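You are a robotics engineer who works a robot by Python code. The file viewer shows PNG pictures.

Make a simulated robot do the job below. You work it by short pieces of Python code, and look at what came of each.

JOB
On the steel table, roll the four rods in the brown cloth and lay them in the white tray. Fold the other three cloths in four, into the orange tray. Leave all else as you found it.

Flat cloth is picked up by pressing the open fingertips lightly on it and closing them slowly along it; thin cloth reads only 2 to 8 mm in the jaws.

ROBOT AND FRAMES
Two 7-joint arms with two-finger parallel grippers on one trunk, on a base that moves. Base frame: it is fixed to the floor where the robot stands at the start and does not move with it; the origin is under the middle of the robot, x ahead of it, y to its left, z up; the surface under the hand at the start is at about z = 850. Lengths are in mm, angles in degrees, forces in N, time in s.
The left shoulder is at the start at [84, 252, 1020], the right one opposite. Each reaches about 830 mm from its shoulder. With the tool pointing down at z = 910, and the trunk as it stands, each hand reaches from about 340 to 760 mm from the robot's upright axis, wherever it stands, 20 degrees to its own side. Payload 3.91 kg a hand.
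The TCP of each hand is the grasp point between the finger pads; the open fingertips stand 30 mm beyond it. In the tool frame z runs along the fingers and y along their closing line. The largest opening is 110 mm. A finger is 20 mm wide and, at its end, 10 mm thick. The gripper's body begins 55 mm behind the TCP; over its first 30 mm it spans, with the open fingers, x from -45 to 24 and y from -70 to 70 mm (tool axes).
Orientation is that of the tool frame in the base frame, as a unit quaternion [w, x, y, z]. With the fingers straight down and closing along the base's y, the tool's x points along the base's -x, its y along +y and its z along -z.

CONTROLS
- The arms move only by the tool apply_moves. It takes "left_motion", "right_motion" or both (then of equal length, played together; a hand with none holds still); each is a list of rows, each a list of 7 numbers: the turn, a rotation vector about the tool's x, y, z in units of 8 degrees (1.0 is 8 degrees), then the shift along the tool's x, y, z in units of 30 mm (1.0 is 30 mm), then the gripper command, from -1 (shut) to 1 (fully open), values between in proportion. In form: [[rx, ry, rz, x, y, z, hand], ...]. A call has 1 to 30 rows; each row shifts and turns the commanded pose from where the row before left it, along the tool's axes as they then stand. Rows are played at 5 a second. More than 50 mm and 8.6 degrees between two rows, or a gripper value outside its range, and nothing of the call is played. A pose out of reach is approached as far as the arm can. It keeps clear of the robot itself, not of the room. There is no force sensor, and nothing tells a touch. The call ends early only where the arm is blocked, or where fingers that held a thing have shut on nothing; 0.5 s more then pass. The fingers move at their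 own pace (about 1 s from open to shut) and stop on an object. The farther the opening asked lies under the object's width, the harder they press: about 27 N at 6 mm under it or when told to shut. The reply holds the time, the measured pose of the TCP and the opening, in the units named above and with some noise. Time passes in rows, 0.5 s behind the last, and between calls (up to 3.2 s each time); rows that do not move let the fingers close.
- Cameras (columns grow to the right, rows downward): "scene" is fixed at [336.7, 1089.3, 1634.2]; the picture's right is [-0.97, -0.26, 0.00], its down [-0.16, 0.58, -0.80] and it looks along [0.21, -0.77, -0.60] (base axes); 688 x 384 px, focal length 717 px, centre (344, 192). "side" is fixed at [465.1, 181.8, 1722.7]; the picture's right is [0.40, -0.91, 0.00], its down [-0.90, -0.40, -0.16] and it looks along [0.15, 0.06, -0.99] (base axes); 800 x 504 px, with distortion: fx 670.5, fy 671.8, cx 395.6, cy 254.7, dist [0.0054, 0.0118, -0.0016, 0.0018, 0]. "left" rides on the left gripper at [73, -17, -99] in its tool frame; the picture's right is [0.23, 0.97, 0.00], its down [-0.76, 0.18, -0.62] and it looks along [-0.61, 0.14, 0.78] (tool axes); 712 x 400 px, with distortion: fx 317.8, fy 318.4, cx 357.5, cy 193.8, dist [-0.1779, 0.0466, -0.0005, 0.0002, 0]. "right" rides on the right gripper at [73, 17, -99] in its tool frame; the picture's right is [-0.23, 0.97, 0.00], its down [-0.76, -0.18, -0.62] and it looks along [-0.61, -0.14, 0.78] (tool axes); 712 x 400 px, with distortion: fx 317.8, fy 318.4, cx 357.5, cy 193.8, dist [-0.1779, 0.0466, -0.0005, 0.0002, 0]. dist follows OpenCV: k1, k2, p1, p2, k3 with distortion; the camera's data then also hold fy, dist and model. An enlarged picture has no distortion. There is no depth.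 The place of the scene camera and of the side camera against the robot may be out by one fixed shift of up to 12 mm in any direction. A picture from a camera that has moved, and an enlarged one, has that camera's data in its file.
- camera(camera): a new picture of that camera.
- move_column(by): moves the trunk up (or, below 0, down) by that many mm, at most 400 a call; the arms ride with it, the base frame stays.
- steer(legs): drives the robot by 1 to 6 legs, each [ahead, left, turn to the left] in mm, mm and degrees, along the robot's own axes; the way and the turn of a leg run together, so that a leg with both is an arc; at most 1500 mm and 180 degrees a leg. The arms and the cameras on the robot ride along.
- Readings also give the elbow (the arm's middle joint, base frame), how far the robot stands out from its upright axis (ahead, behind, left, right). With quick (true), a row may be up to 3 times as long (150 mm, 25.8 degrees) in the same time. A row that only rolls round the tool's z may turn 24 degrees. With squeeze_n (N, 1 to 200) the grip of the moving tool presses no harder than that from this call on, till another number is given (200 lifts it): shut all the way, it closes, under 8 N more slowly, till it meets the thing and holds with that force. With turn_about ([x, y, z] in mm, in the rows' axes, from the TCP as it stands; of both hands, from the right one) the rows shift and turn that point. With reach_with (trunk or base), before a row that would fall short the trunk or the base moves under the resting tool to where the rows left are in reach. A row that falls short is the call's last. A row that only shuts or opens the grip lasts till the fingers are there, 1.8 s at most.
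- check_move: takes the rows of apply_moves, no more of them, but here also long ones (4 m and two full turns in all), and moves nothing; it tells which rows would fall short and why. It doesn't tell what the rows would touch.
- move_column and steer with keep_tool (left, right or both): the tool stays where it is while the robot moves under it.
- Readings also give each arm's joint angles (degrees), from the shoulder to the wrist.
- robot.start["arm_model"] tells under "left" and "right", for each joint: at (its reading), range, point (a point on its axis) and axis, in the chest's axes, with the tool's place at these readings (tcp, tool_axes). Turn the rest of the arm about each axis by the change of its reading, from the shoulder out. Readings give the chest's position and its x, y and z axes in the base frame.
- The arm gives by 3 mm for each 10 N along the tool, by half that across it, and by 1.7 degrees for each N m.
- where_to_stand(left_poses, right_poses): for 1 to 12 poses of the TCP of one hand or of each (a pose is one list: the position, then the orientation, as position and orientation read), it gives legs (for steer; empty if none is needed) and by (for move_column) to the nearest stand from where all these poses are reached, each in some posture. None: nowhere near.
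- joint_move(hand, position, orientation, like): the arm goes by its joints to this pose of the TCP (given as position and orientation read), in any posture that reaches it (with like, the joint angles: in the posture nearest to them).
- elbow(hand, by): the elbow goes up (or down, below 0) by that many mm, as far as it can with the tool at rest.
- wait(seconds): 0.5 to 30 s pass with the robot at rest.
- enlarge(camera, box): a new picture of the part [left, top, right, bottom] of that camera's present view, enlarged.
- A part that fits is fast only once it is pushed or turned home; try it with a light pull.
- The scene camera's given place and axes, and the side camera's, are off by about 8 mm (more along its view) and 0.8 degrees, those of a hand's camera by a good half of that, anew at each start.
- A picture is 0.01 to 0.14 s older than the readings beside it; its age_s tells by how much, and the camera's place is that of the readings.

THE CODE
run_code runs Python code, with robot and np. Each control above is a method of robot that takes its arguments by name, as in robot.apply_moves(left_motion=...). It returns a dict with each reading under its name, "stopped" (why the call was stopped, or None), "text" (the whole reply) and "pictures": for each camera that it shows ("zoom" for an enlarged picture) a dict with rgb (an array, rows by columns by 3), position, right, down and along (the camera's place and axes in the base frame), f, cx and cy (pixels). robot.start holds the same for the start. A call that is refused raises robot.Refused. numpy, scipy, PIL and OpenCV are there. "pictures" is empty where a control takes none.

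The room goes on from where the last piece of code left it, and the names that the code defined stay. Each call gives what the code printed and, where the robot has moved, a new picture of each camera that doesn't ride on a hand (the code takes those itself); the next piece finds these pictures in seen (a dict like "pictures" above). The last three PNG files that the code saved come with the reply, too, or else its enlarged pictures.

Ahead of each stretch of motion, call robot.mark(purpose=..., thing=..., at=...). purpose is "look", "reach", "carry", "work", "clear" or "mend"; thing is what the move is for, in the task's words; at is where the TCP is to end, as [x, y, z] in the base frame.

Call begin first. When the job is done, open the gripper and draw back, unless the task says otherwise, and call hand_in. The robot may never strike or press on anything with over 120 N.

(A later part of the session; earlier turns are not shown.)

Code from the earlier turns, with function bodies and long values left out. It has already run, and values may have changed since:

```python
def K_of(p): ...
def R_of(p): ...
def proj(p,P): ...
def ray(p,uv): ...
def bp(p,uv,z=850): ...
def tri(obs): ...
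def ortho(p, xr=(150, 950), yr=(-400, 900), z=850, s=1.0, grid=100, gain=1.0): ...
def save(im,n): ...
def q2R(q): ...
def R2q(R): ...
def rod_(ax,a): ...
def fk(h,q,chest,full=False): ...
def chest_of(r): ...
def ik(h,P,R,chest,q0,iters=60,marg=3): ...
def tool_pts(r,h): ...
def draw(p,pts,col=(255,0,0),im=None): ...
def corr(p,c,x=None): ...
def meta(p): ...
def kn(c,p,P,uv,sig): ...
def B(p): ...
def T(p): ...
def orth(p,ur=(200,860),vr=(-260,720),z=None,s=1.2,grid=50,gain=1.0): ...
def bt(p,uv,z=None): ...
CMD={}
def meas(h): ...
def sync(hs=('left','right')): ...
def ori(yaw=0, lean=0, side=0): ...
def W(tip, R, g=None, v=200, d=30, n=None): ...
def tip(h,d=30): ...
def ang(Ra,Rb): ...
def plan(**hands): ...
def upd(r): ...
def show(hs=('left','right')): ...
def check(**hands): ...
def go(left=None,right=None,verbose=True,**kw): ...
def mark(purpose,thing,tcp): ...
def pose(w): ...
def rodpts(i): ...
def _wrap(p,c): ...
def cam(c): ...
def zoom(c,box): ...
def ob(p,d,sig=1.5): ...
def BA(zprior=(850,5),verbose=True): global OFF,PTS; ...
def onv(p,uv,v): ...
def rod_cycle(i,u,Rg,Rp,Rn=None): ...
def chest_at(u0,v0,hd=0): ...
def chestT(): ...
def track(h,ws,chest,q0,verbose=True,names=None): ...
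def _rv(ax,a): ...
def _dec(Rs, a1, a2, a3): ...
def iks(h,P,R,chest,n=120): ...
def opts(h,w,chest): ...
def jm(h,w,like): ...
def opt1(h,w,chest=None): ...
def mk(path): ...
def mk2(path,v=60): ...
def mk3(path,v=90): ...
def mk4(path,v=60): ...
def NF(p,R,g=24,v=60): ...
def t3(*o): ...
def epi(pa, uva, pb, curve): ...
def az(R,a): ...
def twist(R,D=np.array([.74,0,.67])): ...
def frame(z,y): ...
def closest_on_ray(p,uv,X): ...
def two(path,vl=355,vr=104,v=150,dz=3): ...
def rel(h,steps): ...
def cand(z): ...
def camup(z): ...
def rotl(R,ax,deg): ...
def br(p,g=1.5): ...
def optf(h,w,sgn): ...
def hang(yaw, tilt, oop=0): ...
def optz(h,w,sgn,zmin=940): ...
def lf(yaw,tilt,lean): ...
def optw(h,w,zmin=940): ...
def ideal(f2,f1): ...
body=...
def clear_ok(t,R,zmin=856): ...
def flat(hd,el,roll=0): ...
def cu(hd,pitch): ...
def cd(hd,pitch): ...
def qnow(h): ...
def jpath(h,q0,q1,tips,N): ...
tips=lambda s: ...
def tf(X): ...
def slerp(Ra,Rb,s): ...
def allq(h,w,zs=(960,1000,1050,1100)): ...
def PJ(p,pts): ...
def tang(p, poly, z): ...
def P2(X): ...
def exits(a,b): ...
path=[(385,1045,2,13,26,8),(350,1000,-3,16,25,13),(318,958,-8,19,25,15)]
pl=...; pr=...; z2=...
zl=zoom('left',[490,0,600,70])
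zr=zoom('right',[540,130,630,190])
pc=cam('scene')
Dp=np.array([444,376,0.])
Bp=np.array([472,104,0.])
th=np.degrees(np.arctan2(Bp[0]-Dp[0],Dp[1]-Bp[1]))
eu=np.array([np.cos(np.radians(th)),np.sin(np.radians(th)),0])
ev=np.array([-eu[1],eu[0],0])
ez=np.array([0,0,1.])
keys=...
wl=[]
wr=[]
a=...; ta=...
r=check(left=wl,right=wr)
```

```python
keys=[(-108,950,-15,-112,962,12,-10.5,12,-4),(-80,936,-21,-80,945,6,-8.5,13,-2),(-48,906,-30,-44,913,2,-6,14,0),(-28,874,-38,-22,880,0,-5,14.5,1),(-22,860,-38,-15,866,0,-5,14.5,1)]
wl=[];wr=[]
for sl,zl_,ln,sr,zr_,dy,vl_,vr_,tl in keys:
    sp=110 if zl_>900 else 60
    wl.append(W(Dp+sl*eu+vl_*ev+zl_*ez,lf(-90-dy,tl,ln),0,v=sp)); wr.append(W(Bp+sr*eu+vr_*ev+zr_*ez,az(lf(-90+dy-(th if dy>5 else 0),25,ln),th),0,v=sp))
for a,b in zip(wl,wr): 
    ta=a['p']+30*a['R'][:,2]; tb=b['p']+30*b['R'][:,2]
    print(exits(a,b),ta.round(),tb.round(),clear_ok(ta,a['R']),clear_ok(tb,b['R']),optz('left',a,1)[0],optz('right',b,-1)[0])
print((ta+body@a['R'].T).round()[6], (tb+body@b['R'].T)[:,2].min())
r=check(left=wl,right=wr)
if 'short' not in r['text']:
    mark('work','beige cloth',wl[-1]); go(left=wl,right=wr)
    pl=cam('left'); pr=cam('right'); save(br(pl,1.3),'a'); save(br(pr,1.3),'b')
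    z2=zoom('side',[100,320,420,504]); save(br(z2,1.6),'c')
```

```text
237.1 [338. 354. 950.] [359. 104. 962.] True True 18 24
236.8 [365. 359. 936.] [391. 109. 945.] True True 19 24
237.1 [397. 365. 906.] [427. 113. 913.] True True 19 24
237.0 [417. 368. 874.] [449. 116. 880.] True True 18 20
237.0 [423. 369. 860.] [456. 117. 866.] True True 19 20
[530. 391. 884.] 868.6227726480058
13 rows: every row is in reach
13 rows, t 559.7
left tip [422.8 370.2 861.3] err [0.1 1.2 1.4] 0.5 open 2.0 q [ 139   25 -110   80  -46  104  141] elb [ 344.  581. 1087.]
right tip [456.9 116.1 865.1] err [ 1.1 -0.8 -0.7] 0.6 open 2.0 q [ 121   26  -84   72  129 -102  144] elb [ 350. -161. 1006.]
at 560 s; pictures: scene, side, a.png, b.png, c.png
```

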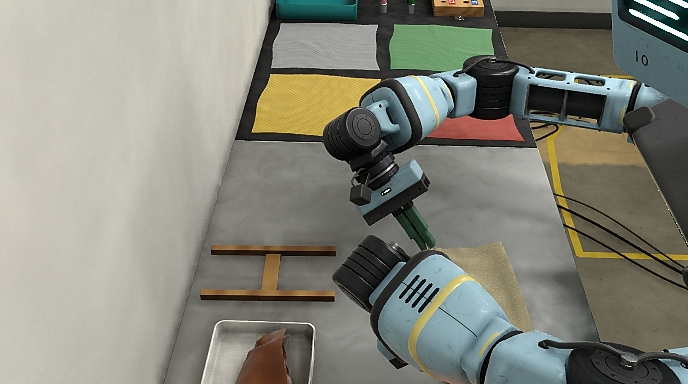

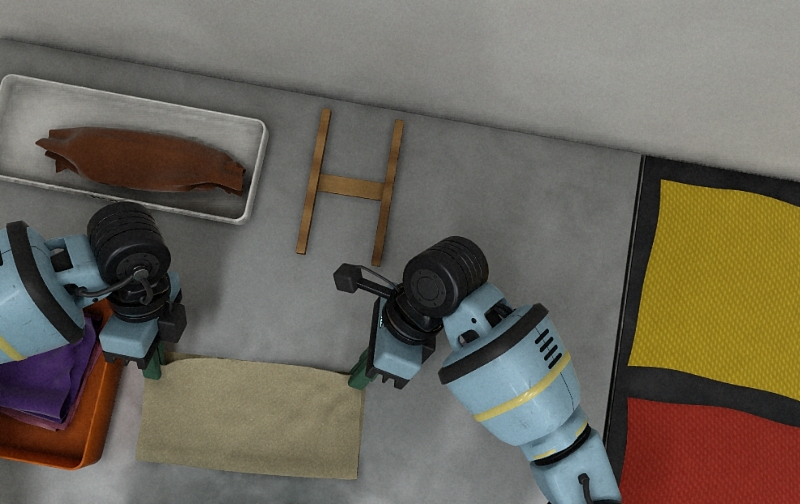

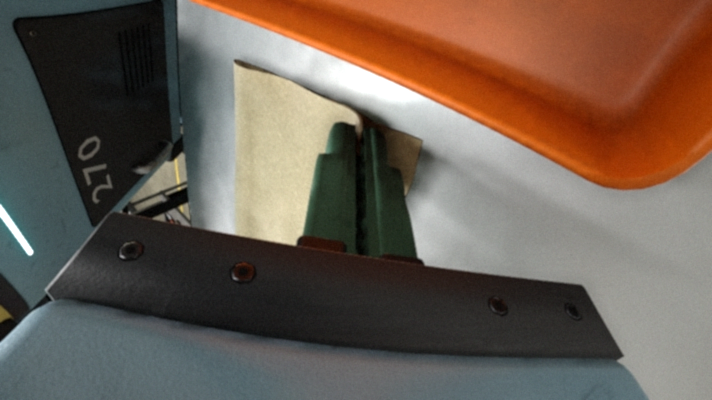

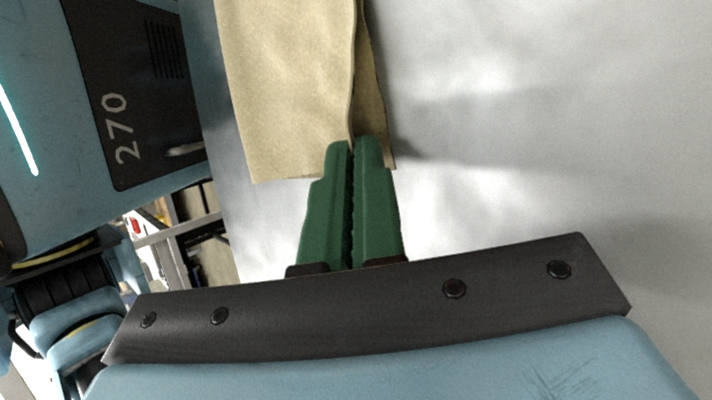

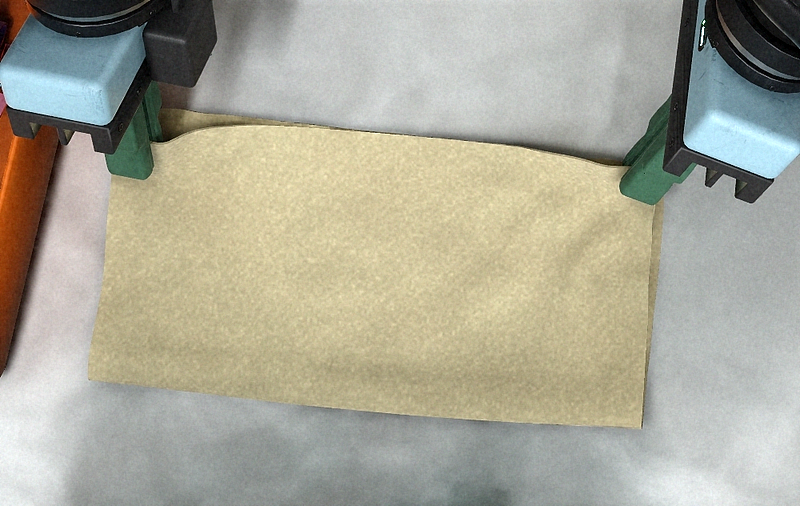

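```python
c1=bt(z2,(88,380),852)[0]; c2=bt(z2,(642,429),852)[0]; print(c1,c2,np.linalg.norm(c1-c2))
mid=(c1+c2)/2; pin=mid+42*eu+np.array([-3,0.5,0]); print(pin)
Rl=CMD['left'][1]; Rr=CMD['right'][1]; tl=CMD['left'][0]+30*Rl[:,2]; tr=CMD['right'][0]+30*Rr[:,2]
print(Rl[:,1].round(2),Rr[:,1].round(2))
tl1=tl-8.5*Rl[:,1]; tr1=tr-8.5*Rr[:,1]
hr=-Rr[:,2].copy(); hr[2]=0; hr/=np.linalg.norm(hr)
Rp=ori(-180+th,0,0)
wl=[W(tl1,Rl,19,v=60,n=3),W(tl1+np.array([25,0,1]),Rl,19,v=60),W(tl1+np.array([40,-12,50]),lf(-95,0,-30),26,v=130),W((400,285,945),ori(-140,-10,0),50,v=200),W((pin[0],pin[1],905),Rp,66,v=150)]
wr=[W(tr1,Rr,19,v=60,n=3),W(tr1+24*hr+np.array([0,0,1]),Rr,19,v=60),W(tr1+42*hr+np.array([0,0,50]),az(lf(-90,25,-30),th),26,v=130),W((490,10,990),lf(-65,20,-15),40,v=200),W((480,-50,1030),lf(-50,20,0),50,v=150)]
for a,b in zip(wl,wr): print(optz('left',a,1),optz('right',b,-1))
r=check(left=wl,right=wr)
if 'short' not in r['text']:
    mark('clear','beige cloth',wl[2]); go(left=wl[:3],right=wr[:3])
    z2=zoom('side',[100,320,420,504]); save(br(z2,1.6),'c')
```

```text
[316.69 368.78 852.  ] [343.11  90.8  852.  ] 279.23401324711796
[368.68 234.59 852.  ]
[ 0.79  0.   -0.62] [ 0.78  0.08 -0.62]
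(19, array([ 150,   21, -128,   82,  -34,   96,  133]), array([ 334.,  559., 1142.])) (21, array([ 133,   27, -102,   74,  143,  -94,  138]), array([ 347., -164., 1058.]))
(16, array([ 149,   18, -130,   74,  -33,   99,  129]), array([ 342.,  541., 1136.])) (18, array([ 135,   24, -107,   67,  146,  -97,  133]), array([ 350., -152., 1067.]))
(16, array([ 153,   19, -123,   75,  -37,   99,  128]), array([ 330.,  549., 1158.])) (19, array([ 141,   26, -106,   69,  144,  -96,  132]), array([ 340., -163., 1099.]))
(21, array([147,  24, -94,  99, -59,  94, 115]), array([ 329.,  573., 1141.])) (14, array([ 156,   32, -117,   70,  146, -100,  102]), array([ 298., -196., 1163.]))
(26, array([143,  19, -91, 110, -72,  89,  97]), array([ 347.,  542., 1121.])) (11, array([ 158,   43, -107,   77,  133, -104,   88]), array([ 263., -246., 1160.]))
23 rows: every row is in reach
9 rows, t 562.1
left tip [455.7 357.7 916.4] err [-0.2  1.   1.2] 0.3 open 25.8 q [ 143   24 -106   75  -48  106  136] elb [ 340.  569. 1115.]
right tip [485.9  93.9 920.9] err [ 0.9 -0.5 -0.3] 0.4 open 25.8 q [ 128   27  -82   69  128 -104  141] elb [ 347. -167. 1042.]
at 562 s; pictures: scene, side, c.png
```

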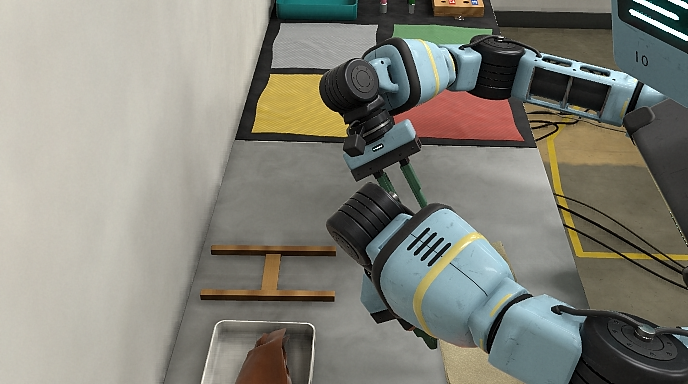

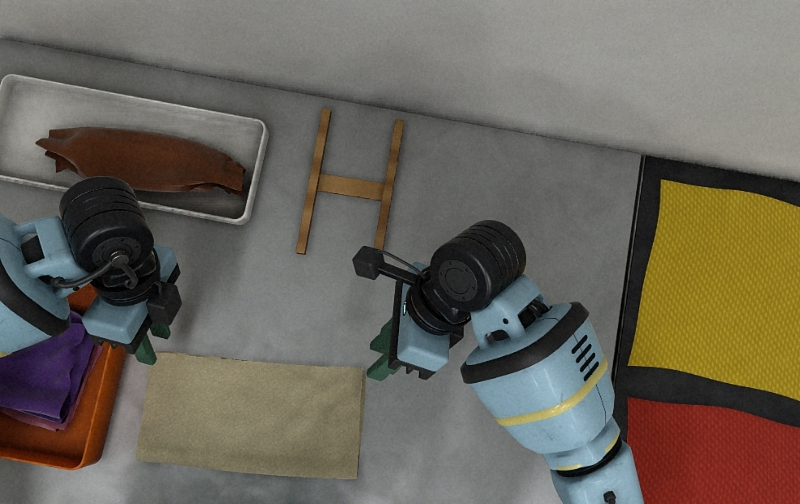

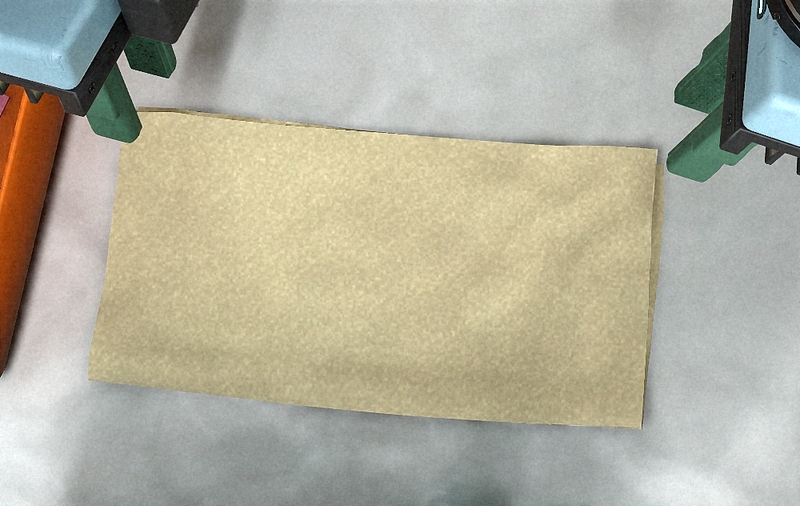

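```python
mark('reach','beige cloth',W((pin[0],pin[1],845.3),Rp)); go(left=wl[3:],right=wr[3:])
pl=cam('left'); save(br(pl,1.3),'a')
z2=zoom('side',[100,320,420,504]); save(br(z2,1.6),'c')
```

```text
14 rows, t 565.4
left tip [368.8 235.6 905.9] err [-0.   0.9  0.9] 0.4 open 65.8 q [144  19 -92 110 -71  88  96] elb [ 343.  543. 1129.]
right tip [ 480.9  -49.5 1029.7] err [ 0.7  0.7 -0.2] 0.6 open 48.7 q [ 146   43  -86   77  123 -112   94] elb [ 281. -248. 1119.]
at 565 s; pictures: scene, side, a.png, c.png
```

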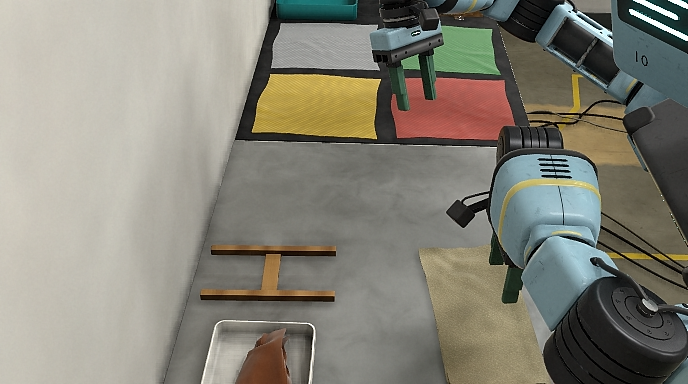

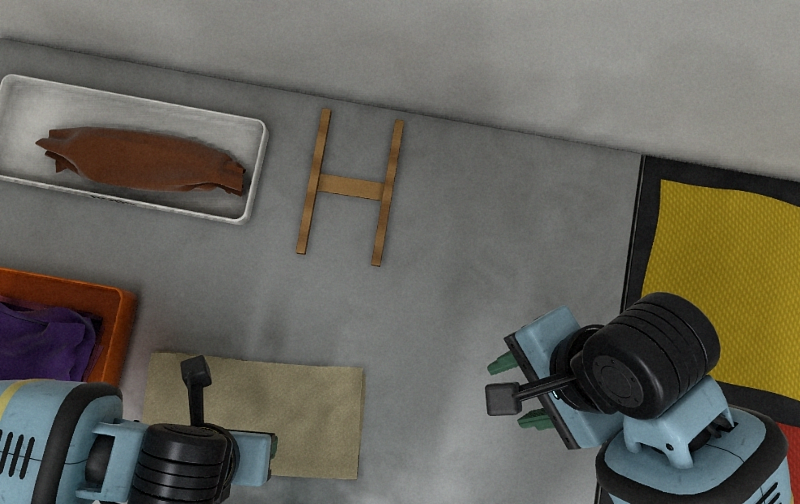

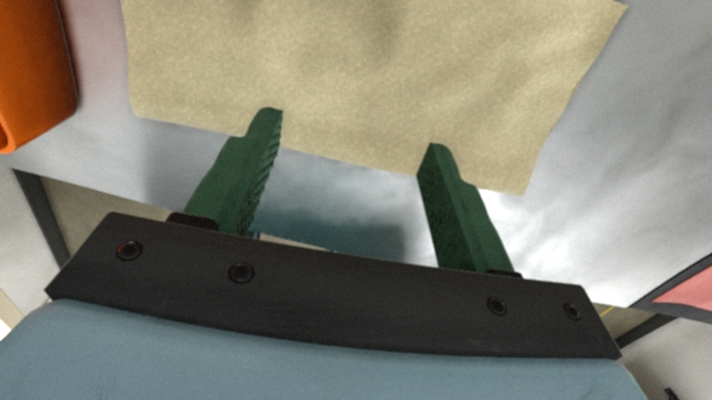

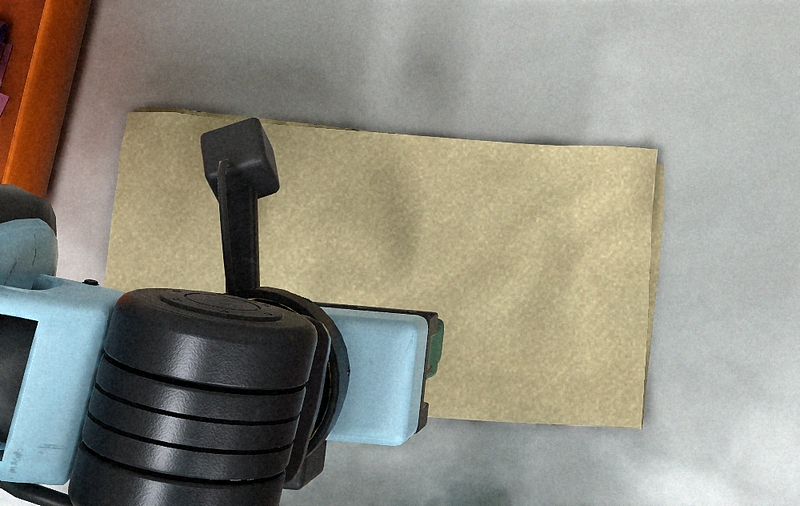

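```python
for z in (848,852,856):
    a_=bt(pl,(133,114),z)[0]; b_=bt(pl,(524,194),z)[0]; print(z,a_.round(1),b_.round(1),np.linalg.norm(a_-b_).round(1),'pin rel mid',((tip('left')-(a_+b_)/2)@np.c_[eu,ev]).round(1))
print(bt(pl,(628,5),850))
pp=np.array([pin[0],pin[1],0.])
```

```text
848 [315.5 373.5 848. ] [342.5  86.4 848. ] 288.4 pin rel mid [40.2  1.5]
852 [318.1 371.  852. ] [344.6  90.1 852. ] 282.2 pin rel mid [37.8  1.2]
856 [320.8 368.4 856. ] [346.6  93.8 856. ] 275.9 pin rel mid [35.4  0.8]
[[478.01 110.3  850.  ]]
at 565 s; pictures: none, as the robot has not moved
```

```python
pp=np.array([pin[0],pin[1],0.])+5*eu-1*ev
mark('reach','beige cloth',W(pp+845.3*ez,Rp))
go(left=[W(pp+858*ez,Rp,66,v=120),W(pp+847*ez,Rp,66,v=30)])
zl=zoom('left',[230,60,480,200]); save(br(zl,1.3),'a')
print(CMD['left'][0]+30*Rp[:,2])
```

```text
4 rows, t 566.5
left tip [373.9 234.7 848. ] err [0.  0.5 1. ] 0.3 open 65.8 q [140  19 -97 112 -78  83  97] elb [ 353.  540. 1102.]
[373.76 234.1  847.  ]
at 566 s; pictures: scene, side, a.png
```

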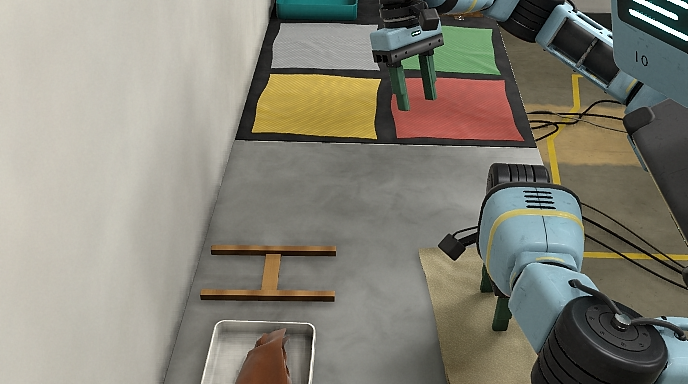

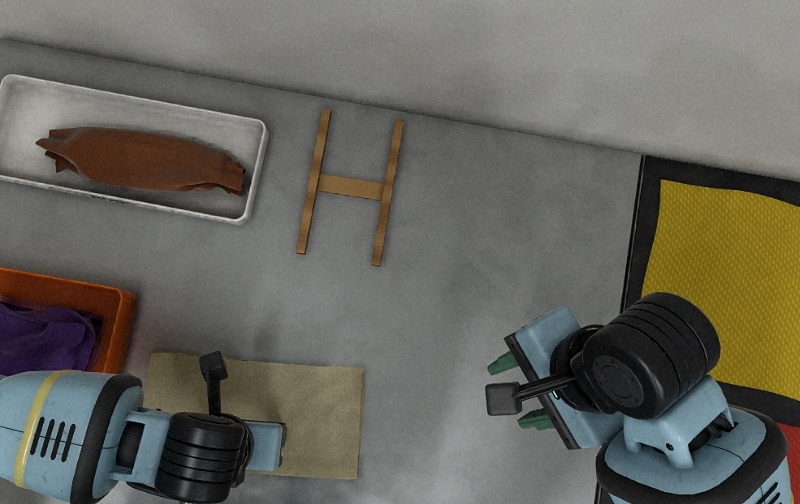

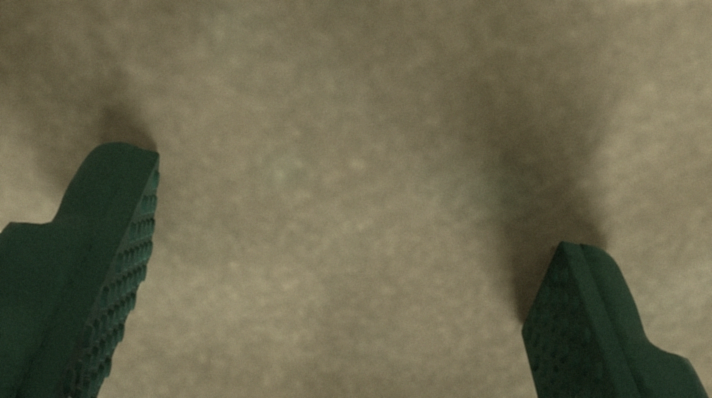

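```python
go(left=[W(pp+844.3*ez,Rp,66,v=15)])
zl=zoom('left',[230,60,480,200]); save(br(zl,1.3),'a')
```

```text
1 rows, t 566.8
left tip [373.8 234.7 847.7] err [-0.1  0.4  3.4] 0.4 open 65.8 q [140  18 -98 112 -78  83  97] elb [ 353.  539. 1102.]
at 567 s; pictures: scene, side, a.png
```

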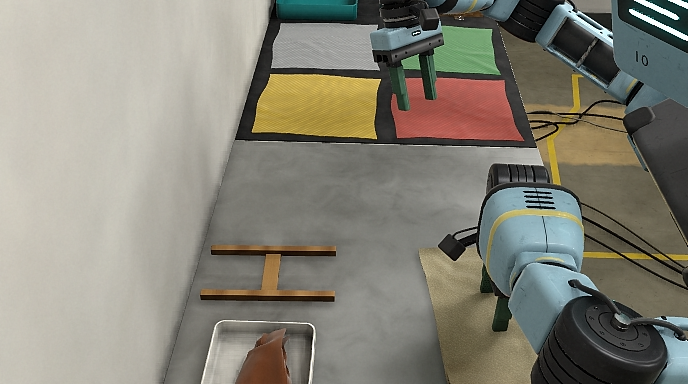

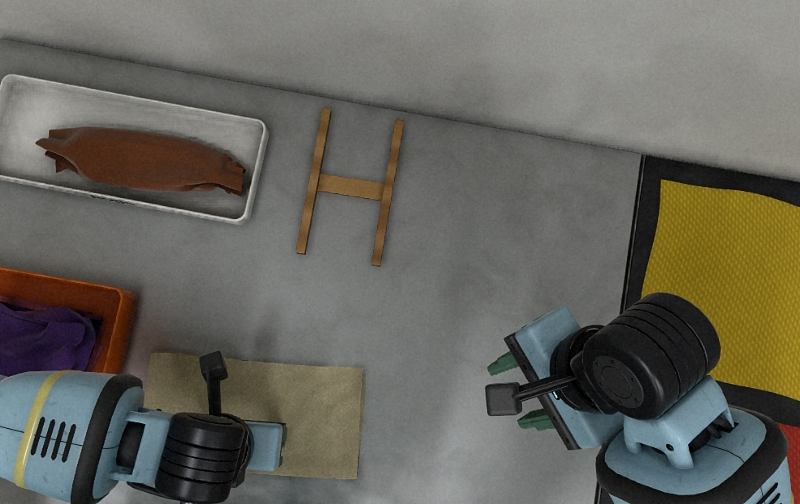

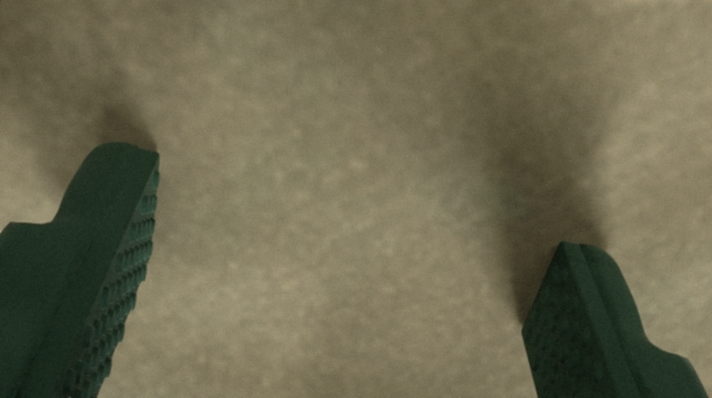

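```python
go(left=[W(pp+844.6*ez,Rp,0,n=12),W(pp+844.6*ez,Rp,0,n=1)])
pl=cam('left'); save(br(pl,1.4),'a')
z2=zoom('side',[100,320,420,504]); save(br(z2,1.6),'c')
z3=zoom('scene',[410,220,570,384]); save(br(z3,1.5),'b')
```

```text
13 rows, t 577.0
left tip [374.2 234.6 847.5] err [0.4 0.3 2.9] 0.4 open 5.2 q [140  18 -97 112 -78  83  97] elb [ 353.  539. 1101.]
at 577 s; pictures: scene, side, a.png, c.png, b.png
```

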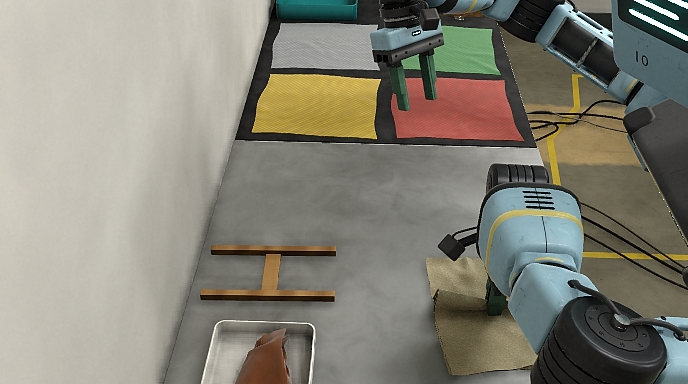

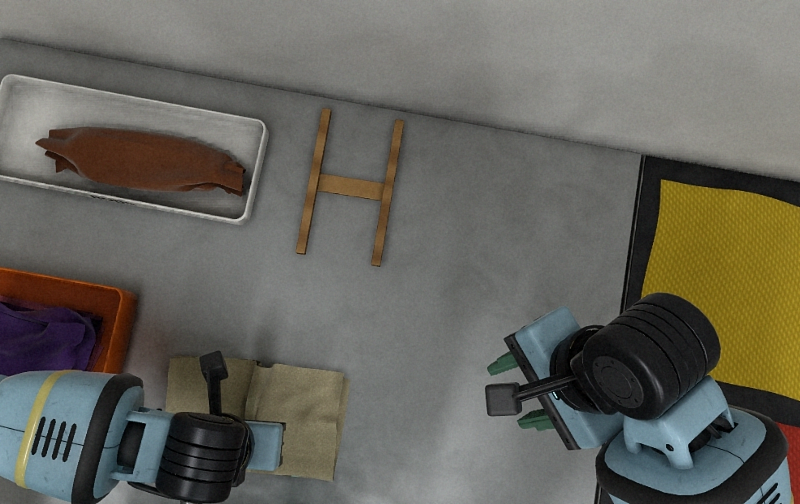

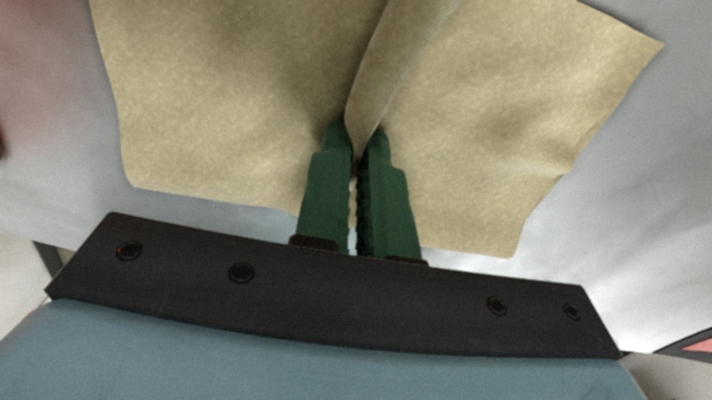

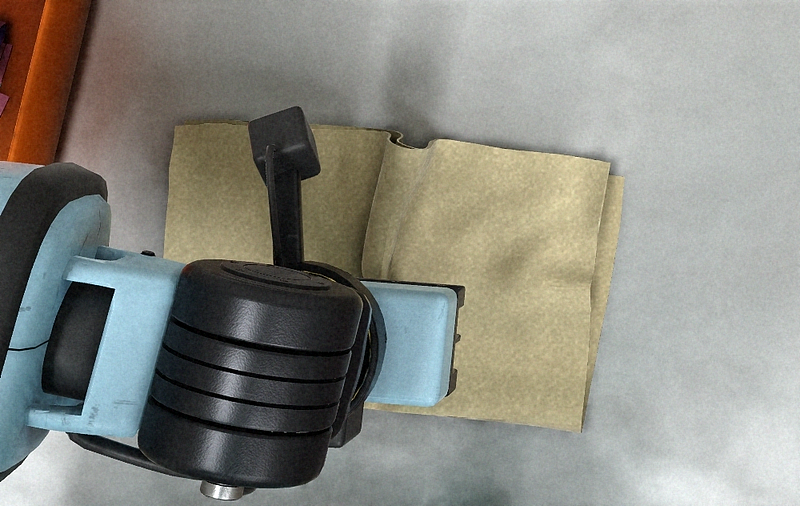

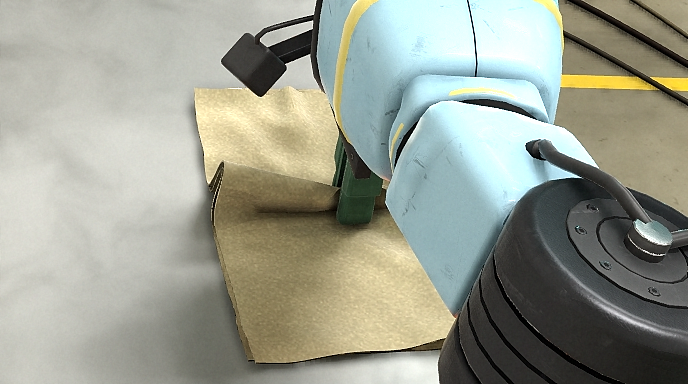

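```python
R180=ori(-180,0,0)
w=[W(pp+900*ez,Rp,0,v=90),W(pp+np.array([2,6,968]),Rp,0,v=120),W((390,322,990),R180,0,v=130)]
for a in w: print(optz('left',a,1))
r=check(left=w)
if 'short' not in r['text']:
    mark('work','beige cloth',w[-1]); go(left=w)
```

```text
(26, array([144,  19, -93, 110, -71,  87,  96]), array([ 344.,  541., 1128.]))
(20, array([148,  19, -87, 105, -66,  95,  93]), array([ 334.,  544., 1151.]))
(17, array([151,  32, -87, 108, -64,  98,  79]), array([ 305.,  613., 1153.]))
11 rows: every row is in reach
11 rows, t 579.6
left tip [390.2 322.8 990.7] err [0.2 0.7 0.7] 0.3 open 4.9 q [150  32 -86 108 -64 100  79] elb [ 308.  613. 1148.]
at 580 s; pictures: scene, side
```

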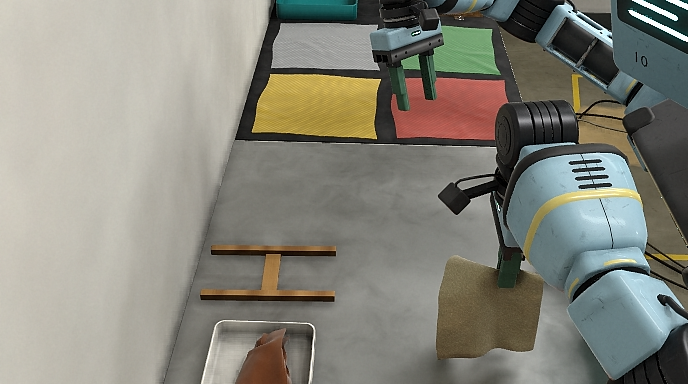

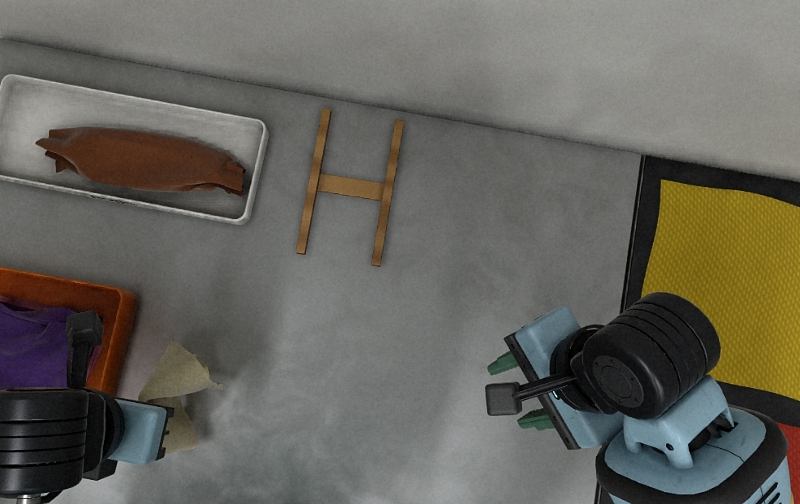

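```python
pl=cam('left'); save(br(pl,1.4),'a')
pr=cam('right'); save(br(pr,1.2),'b')
z3=zoom('scene',[410,220,570,384]); save(br(z3,1.5),'c')
```

```text
at 582 s; pictures: a.png, b.png, c.png
```

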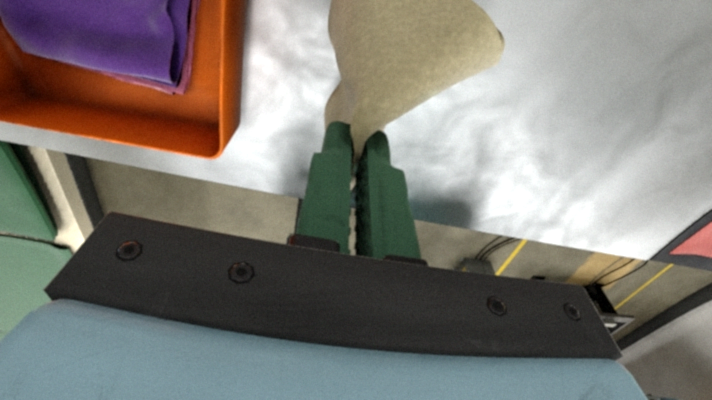

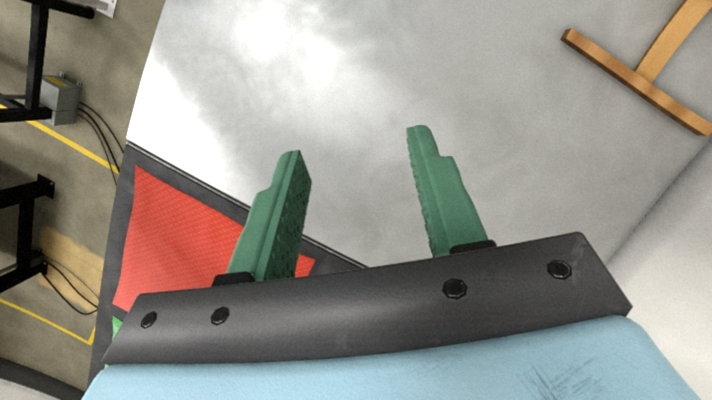

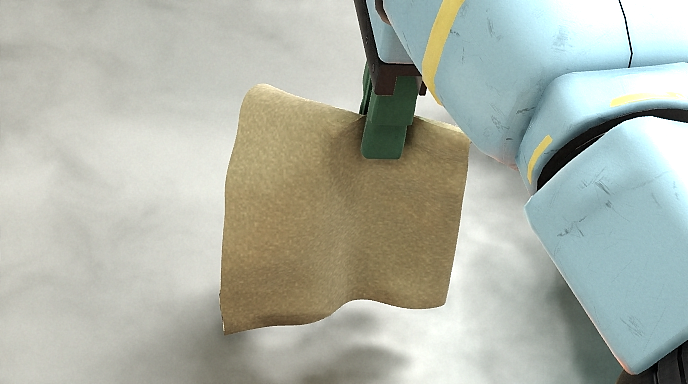

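```python
z2=zoom('side',[0,290,260,480]); save(br(z2,1.6),'a')
zl=zoom('left',[0,0,260,170]); save(br(zl,1.5),'b')
```

```text
at 582 s; pictures: a.png, b.png
```

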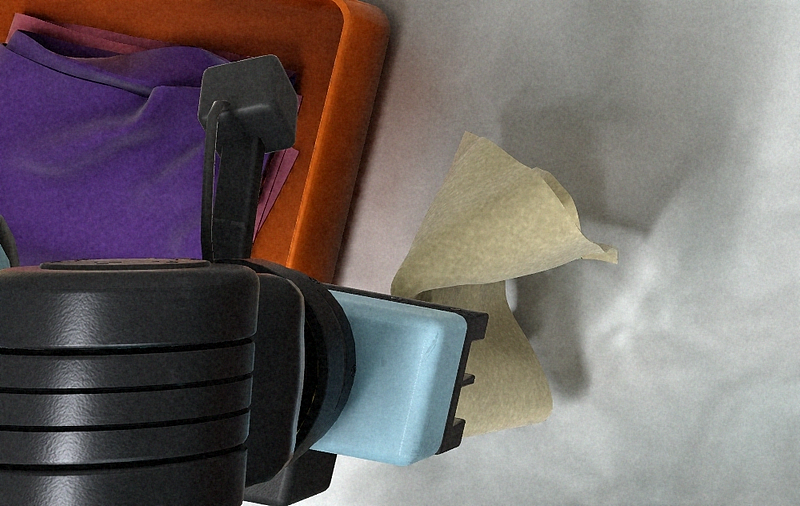

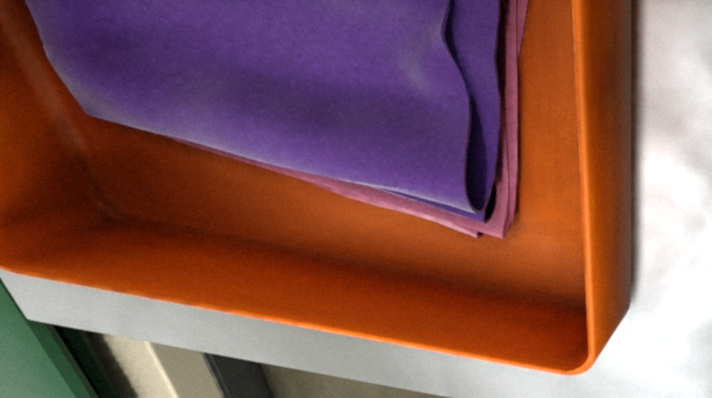

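```python
print(bt(z2,(615,260),880),bt(z2,(465,132),1000),bt(z2,(550,415),880))
for z in (855,865,875,885): print(z,bt(zl,(478,212),z).round(),bt(zl,(85,113),z).round(),bt(zl,(505,237),z).round())
wA=[W((391,418,992),R180,0,v=130),W((392,470,965),ori(-180,0,-6),0,v=90),W((392,497,950),ori(-180,0,-11),0,v=70)]
wB=[W((392,542,918),ori(-180,0,-18),0,v=70),W((392,562,898),ori(-180,0,-24),0,v=60),W((392,570,886),ori(-180,0,-27),0,v=40)]
for a in wA+wB: print(optz('left',a,1))
r=check(left=wA+wB)
if 'short' not in r['text']:
    mark('carry','beige cloth',wB[-1]); go(left=wA)
    pl=cam('left'); save(br(pl,1.4),'a')
    z2=zoom('side',[0,270,260,480]); save(br(z2,1.6),'b')
```

```text
[[425.58 274.01 880.  ]] [[ 474.    315.13 1000.  ]] [[352.34 288.04 880.  ]]
855 [[341. 475. 855.]] [[344. 617. 855.]] [[332. 466. 855.]]
865 [[345. 470. 865.]] [[349. 606. 865.]] [[337. 461. 865.]]
875 [[350. 465. 875.]] [[353. 595. 875.]] [[342. 456. 875.]]
885 [[355. 460. 885.]] [[358. 585. 885.]] [[347. 451. 885.]]
(14, array([156,  47, -93, 113, -63, 100,  68]), array([ 252.,  686., 1146.]))
(17, array([150,  59, -90, 116, -66,  98,  60]), array([ 215.,  733., 1103.]))
(20, array([150,  66, -94, 116, -65,  94,  53]), array([ 185.,  754., 1088.]))
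(24, array([145,  76, -94, 114, -65,  91,  41]), array([ 143.,  777., 1056.]))
(28, array([141,  80, -95, 112, -63,  87,  33]), array([ 120.,  785., 1042.]))
(29, array([128,  82, -83, 110, -62,  86,  30]), array([ 112.,  788., 1028.]))
21 rows: every row is in reach
11 rows, t 584.3
left tip [391.8 497.4 951. ] err [-0.2  0.2  1.1] 0.3 open 4.6 q [143  66 -85 116 -67  97  54] elb [ 192.  754. 1074.]
at 586 s; pictures: scene, side, a.png, b.png
```

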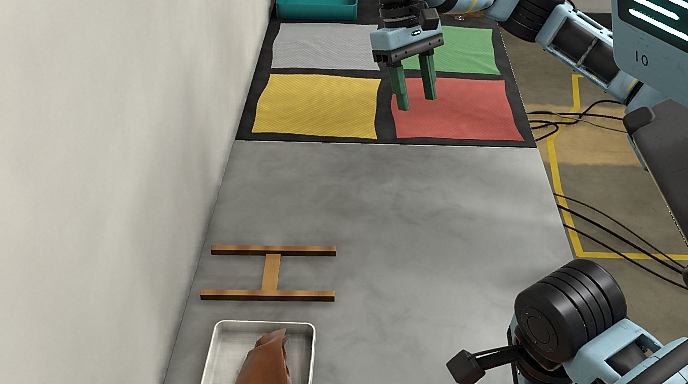

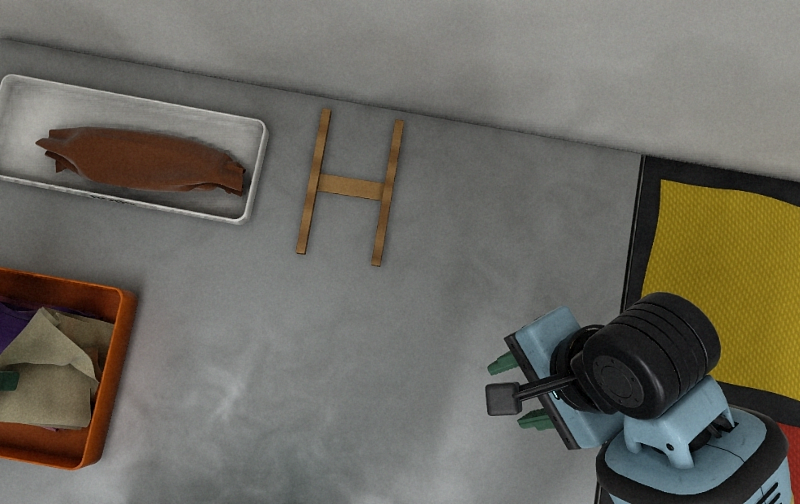

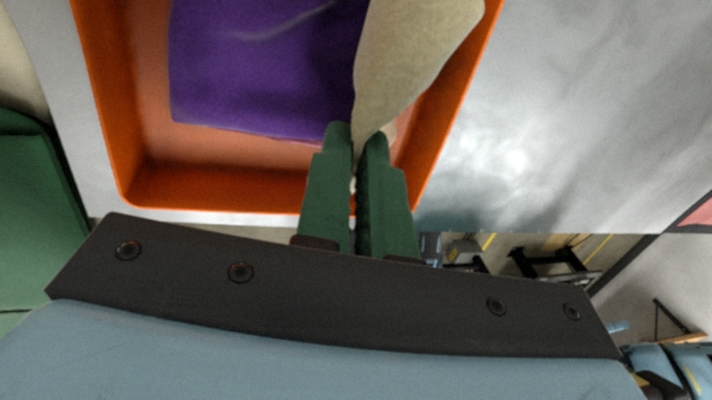

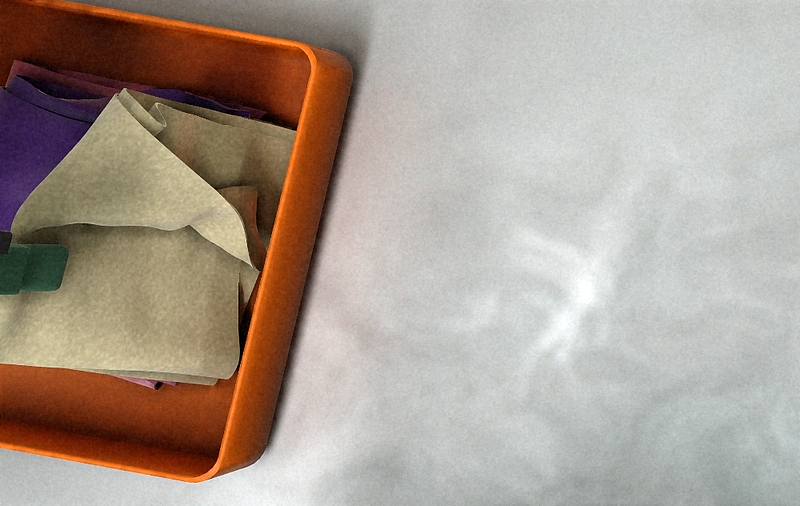

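```python
z2=zoom('side',[0,295,140,445]); save(br(z2,2.0),'a')
zl=zoom('left',[320,0,520,190]); save(br(zl,1.6),'b')
```

```text
at 586 s; pictures: a.png, b.png
```

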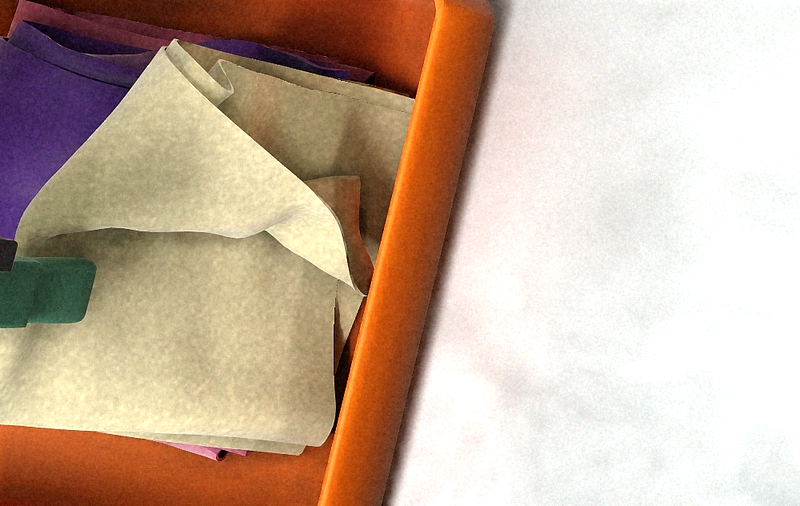

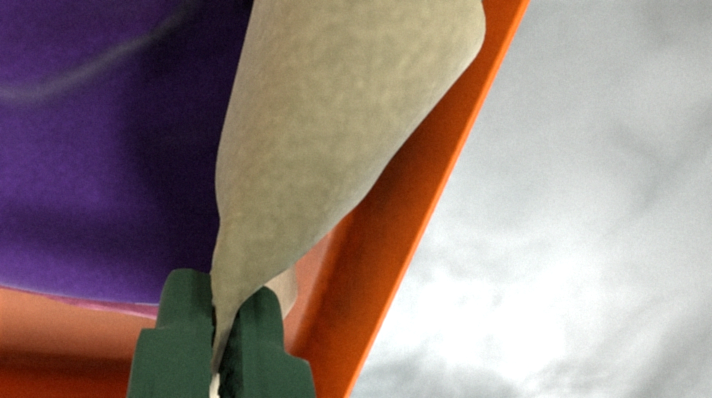

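```python
wB=[W((392,540,918),ori(-178,0,-18),0,v=70),W((392,560,898),ori(-176,0,-24),0,v=60)]
r=check(left=wB)
if 'short' not in r['text']:
    go(left=wB)
    pl=cam('left'); save(br(pl,1.4),'a')
    z2=zoom('side',[0,285,150,455]); save(br(z2,2.0),'b')
```

```text
8 rows: every row is in reach
8 rows, t 587.6
left tip [391.7 560.8 899. ] err [-0.4  0.8  1. ] 0.4 open 4.6 q [133  80 -85 112 -64  88  38] elb [ 121.  785. 1036.]
at 588 s; pictures: scene, side, a.png, b.png
```

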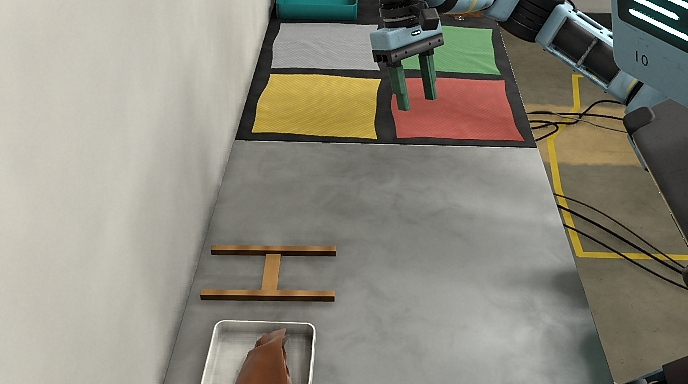

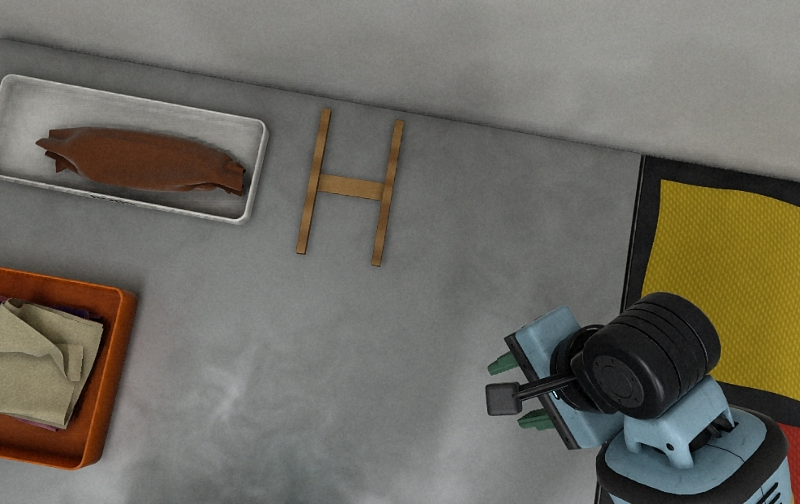

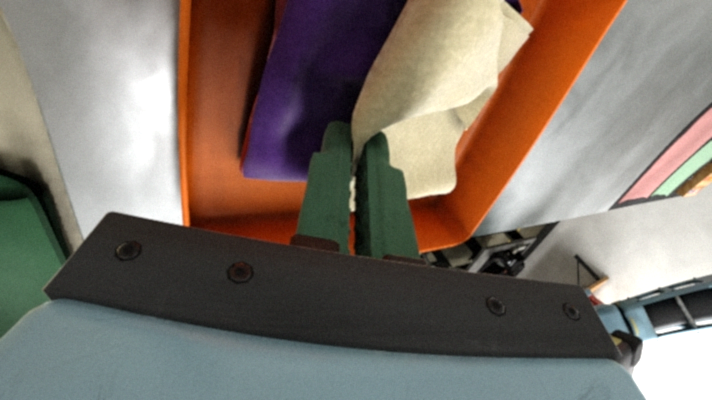

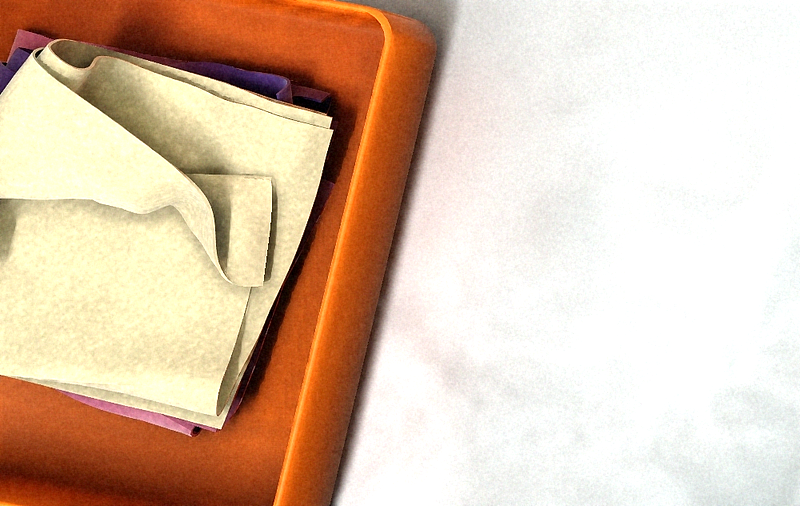

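```python
z2=zoom('side',[0,290,115,400]); save(br(z2,1.45),'a')
zl=zoom('left',[340,0,560,210]); save(br(zl,1.35),'b')
```

```text
at 588 s; pictures: a.png, b.png
```

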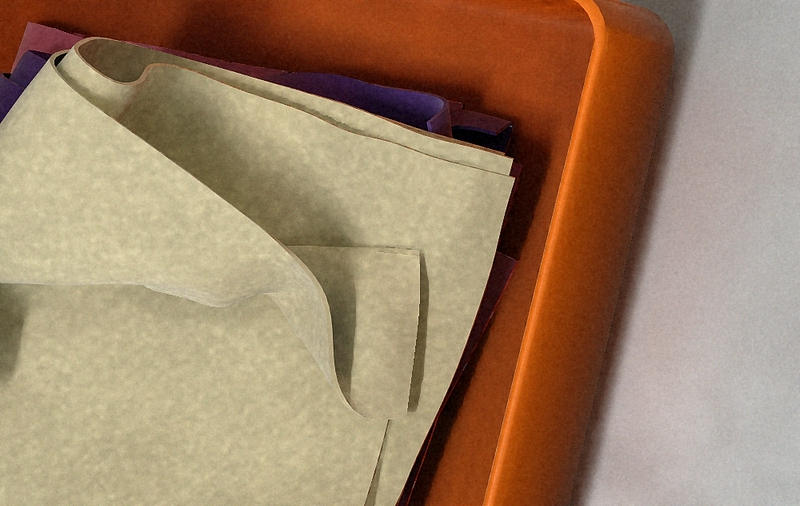

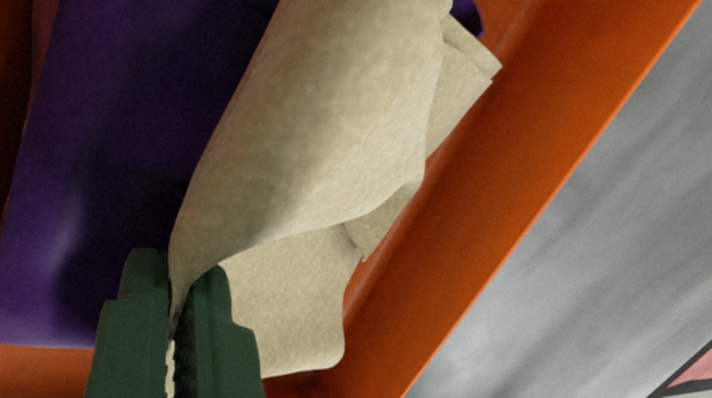

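```python
def Rlay(sk,beta,hd=None):
    hd=sk if hd is None else hd
    return az(ori(-180,-sk,-beta),hd)
w=[W((398,535,965),Rlay(10,14),0,v=110),W((420,470,1040),Rlay(22,2),0,v=140),W((462,372,1042),Rlay(27,0,22),0,v=140)]
for a in w: print(optz('left',a,1))
r=check(left=w)
if 'short' not in r['text']:
    mark('mend','beige cloth',w[-1]); go(left=w)
```

```text
(15, array([152,  67, -97, 105, -58, 100,  52]), array([ 179.,  757., 1090.]))
(6, array([ 164,   44, -111,   86,  -42,  108,   66]), array([ 243.,  675., 1176.]))
(8, array([ 162,   24, -117,   69,  -32,  107,   64]), array([ 297.,  575., 1199.]))
12 rows: every row is in reach
12 rows, t 590.8
left tip [ 462.6  372.  1042.6] err [ 0.6 -0.2  0.6] 0.4 open 4.6 q [148  27 -92  68 -46 116  75] elb [ 322.  587. 1145.]
at 591 s; pictures: scene, side
```

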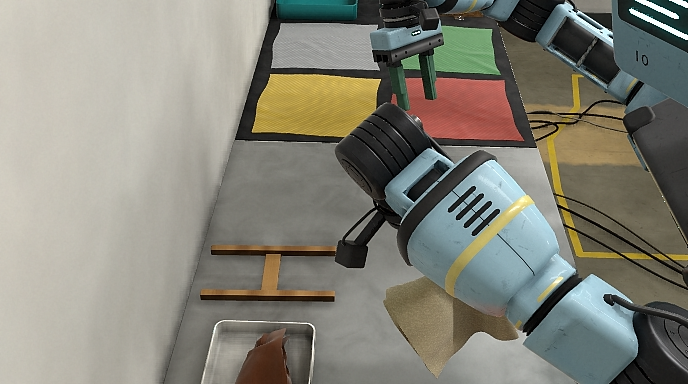

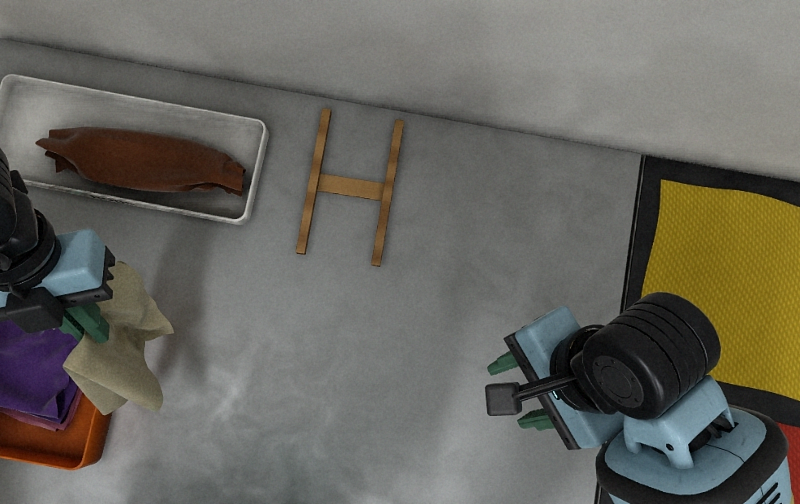

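```python
pl=cam('left'); save(br(pl,1.4),'a')
z2=zoom('side',[0,260,260,480]); save(br(z2,1.6),'b')
z3=zoom('scene',[380,220,570,384]); save(br(z3,1.5),'c')
```

```text
at 593 s; pictures: a.png, b.png, c.png
```

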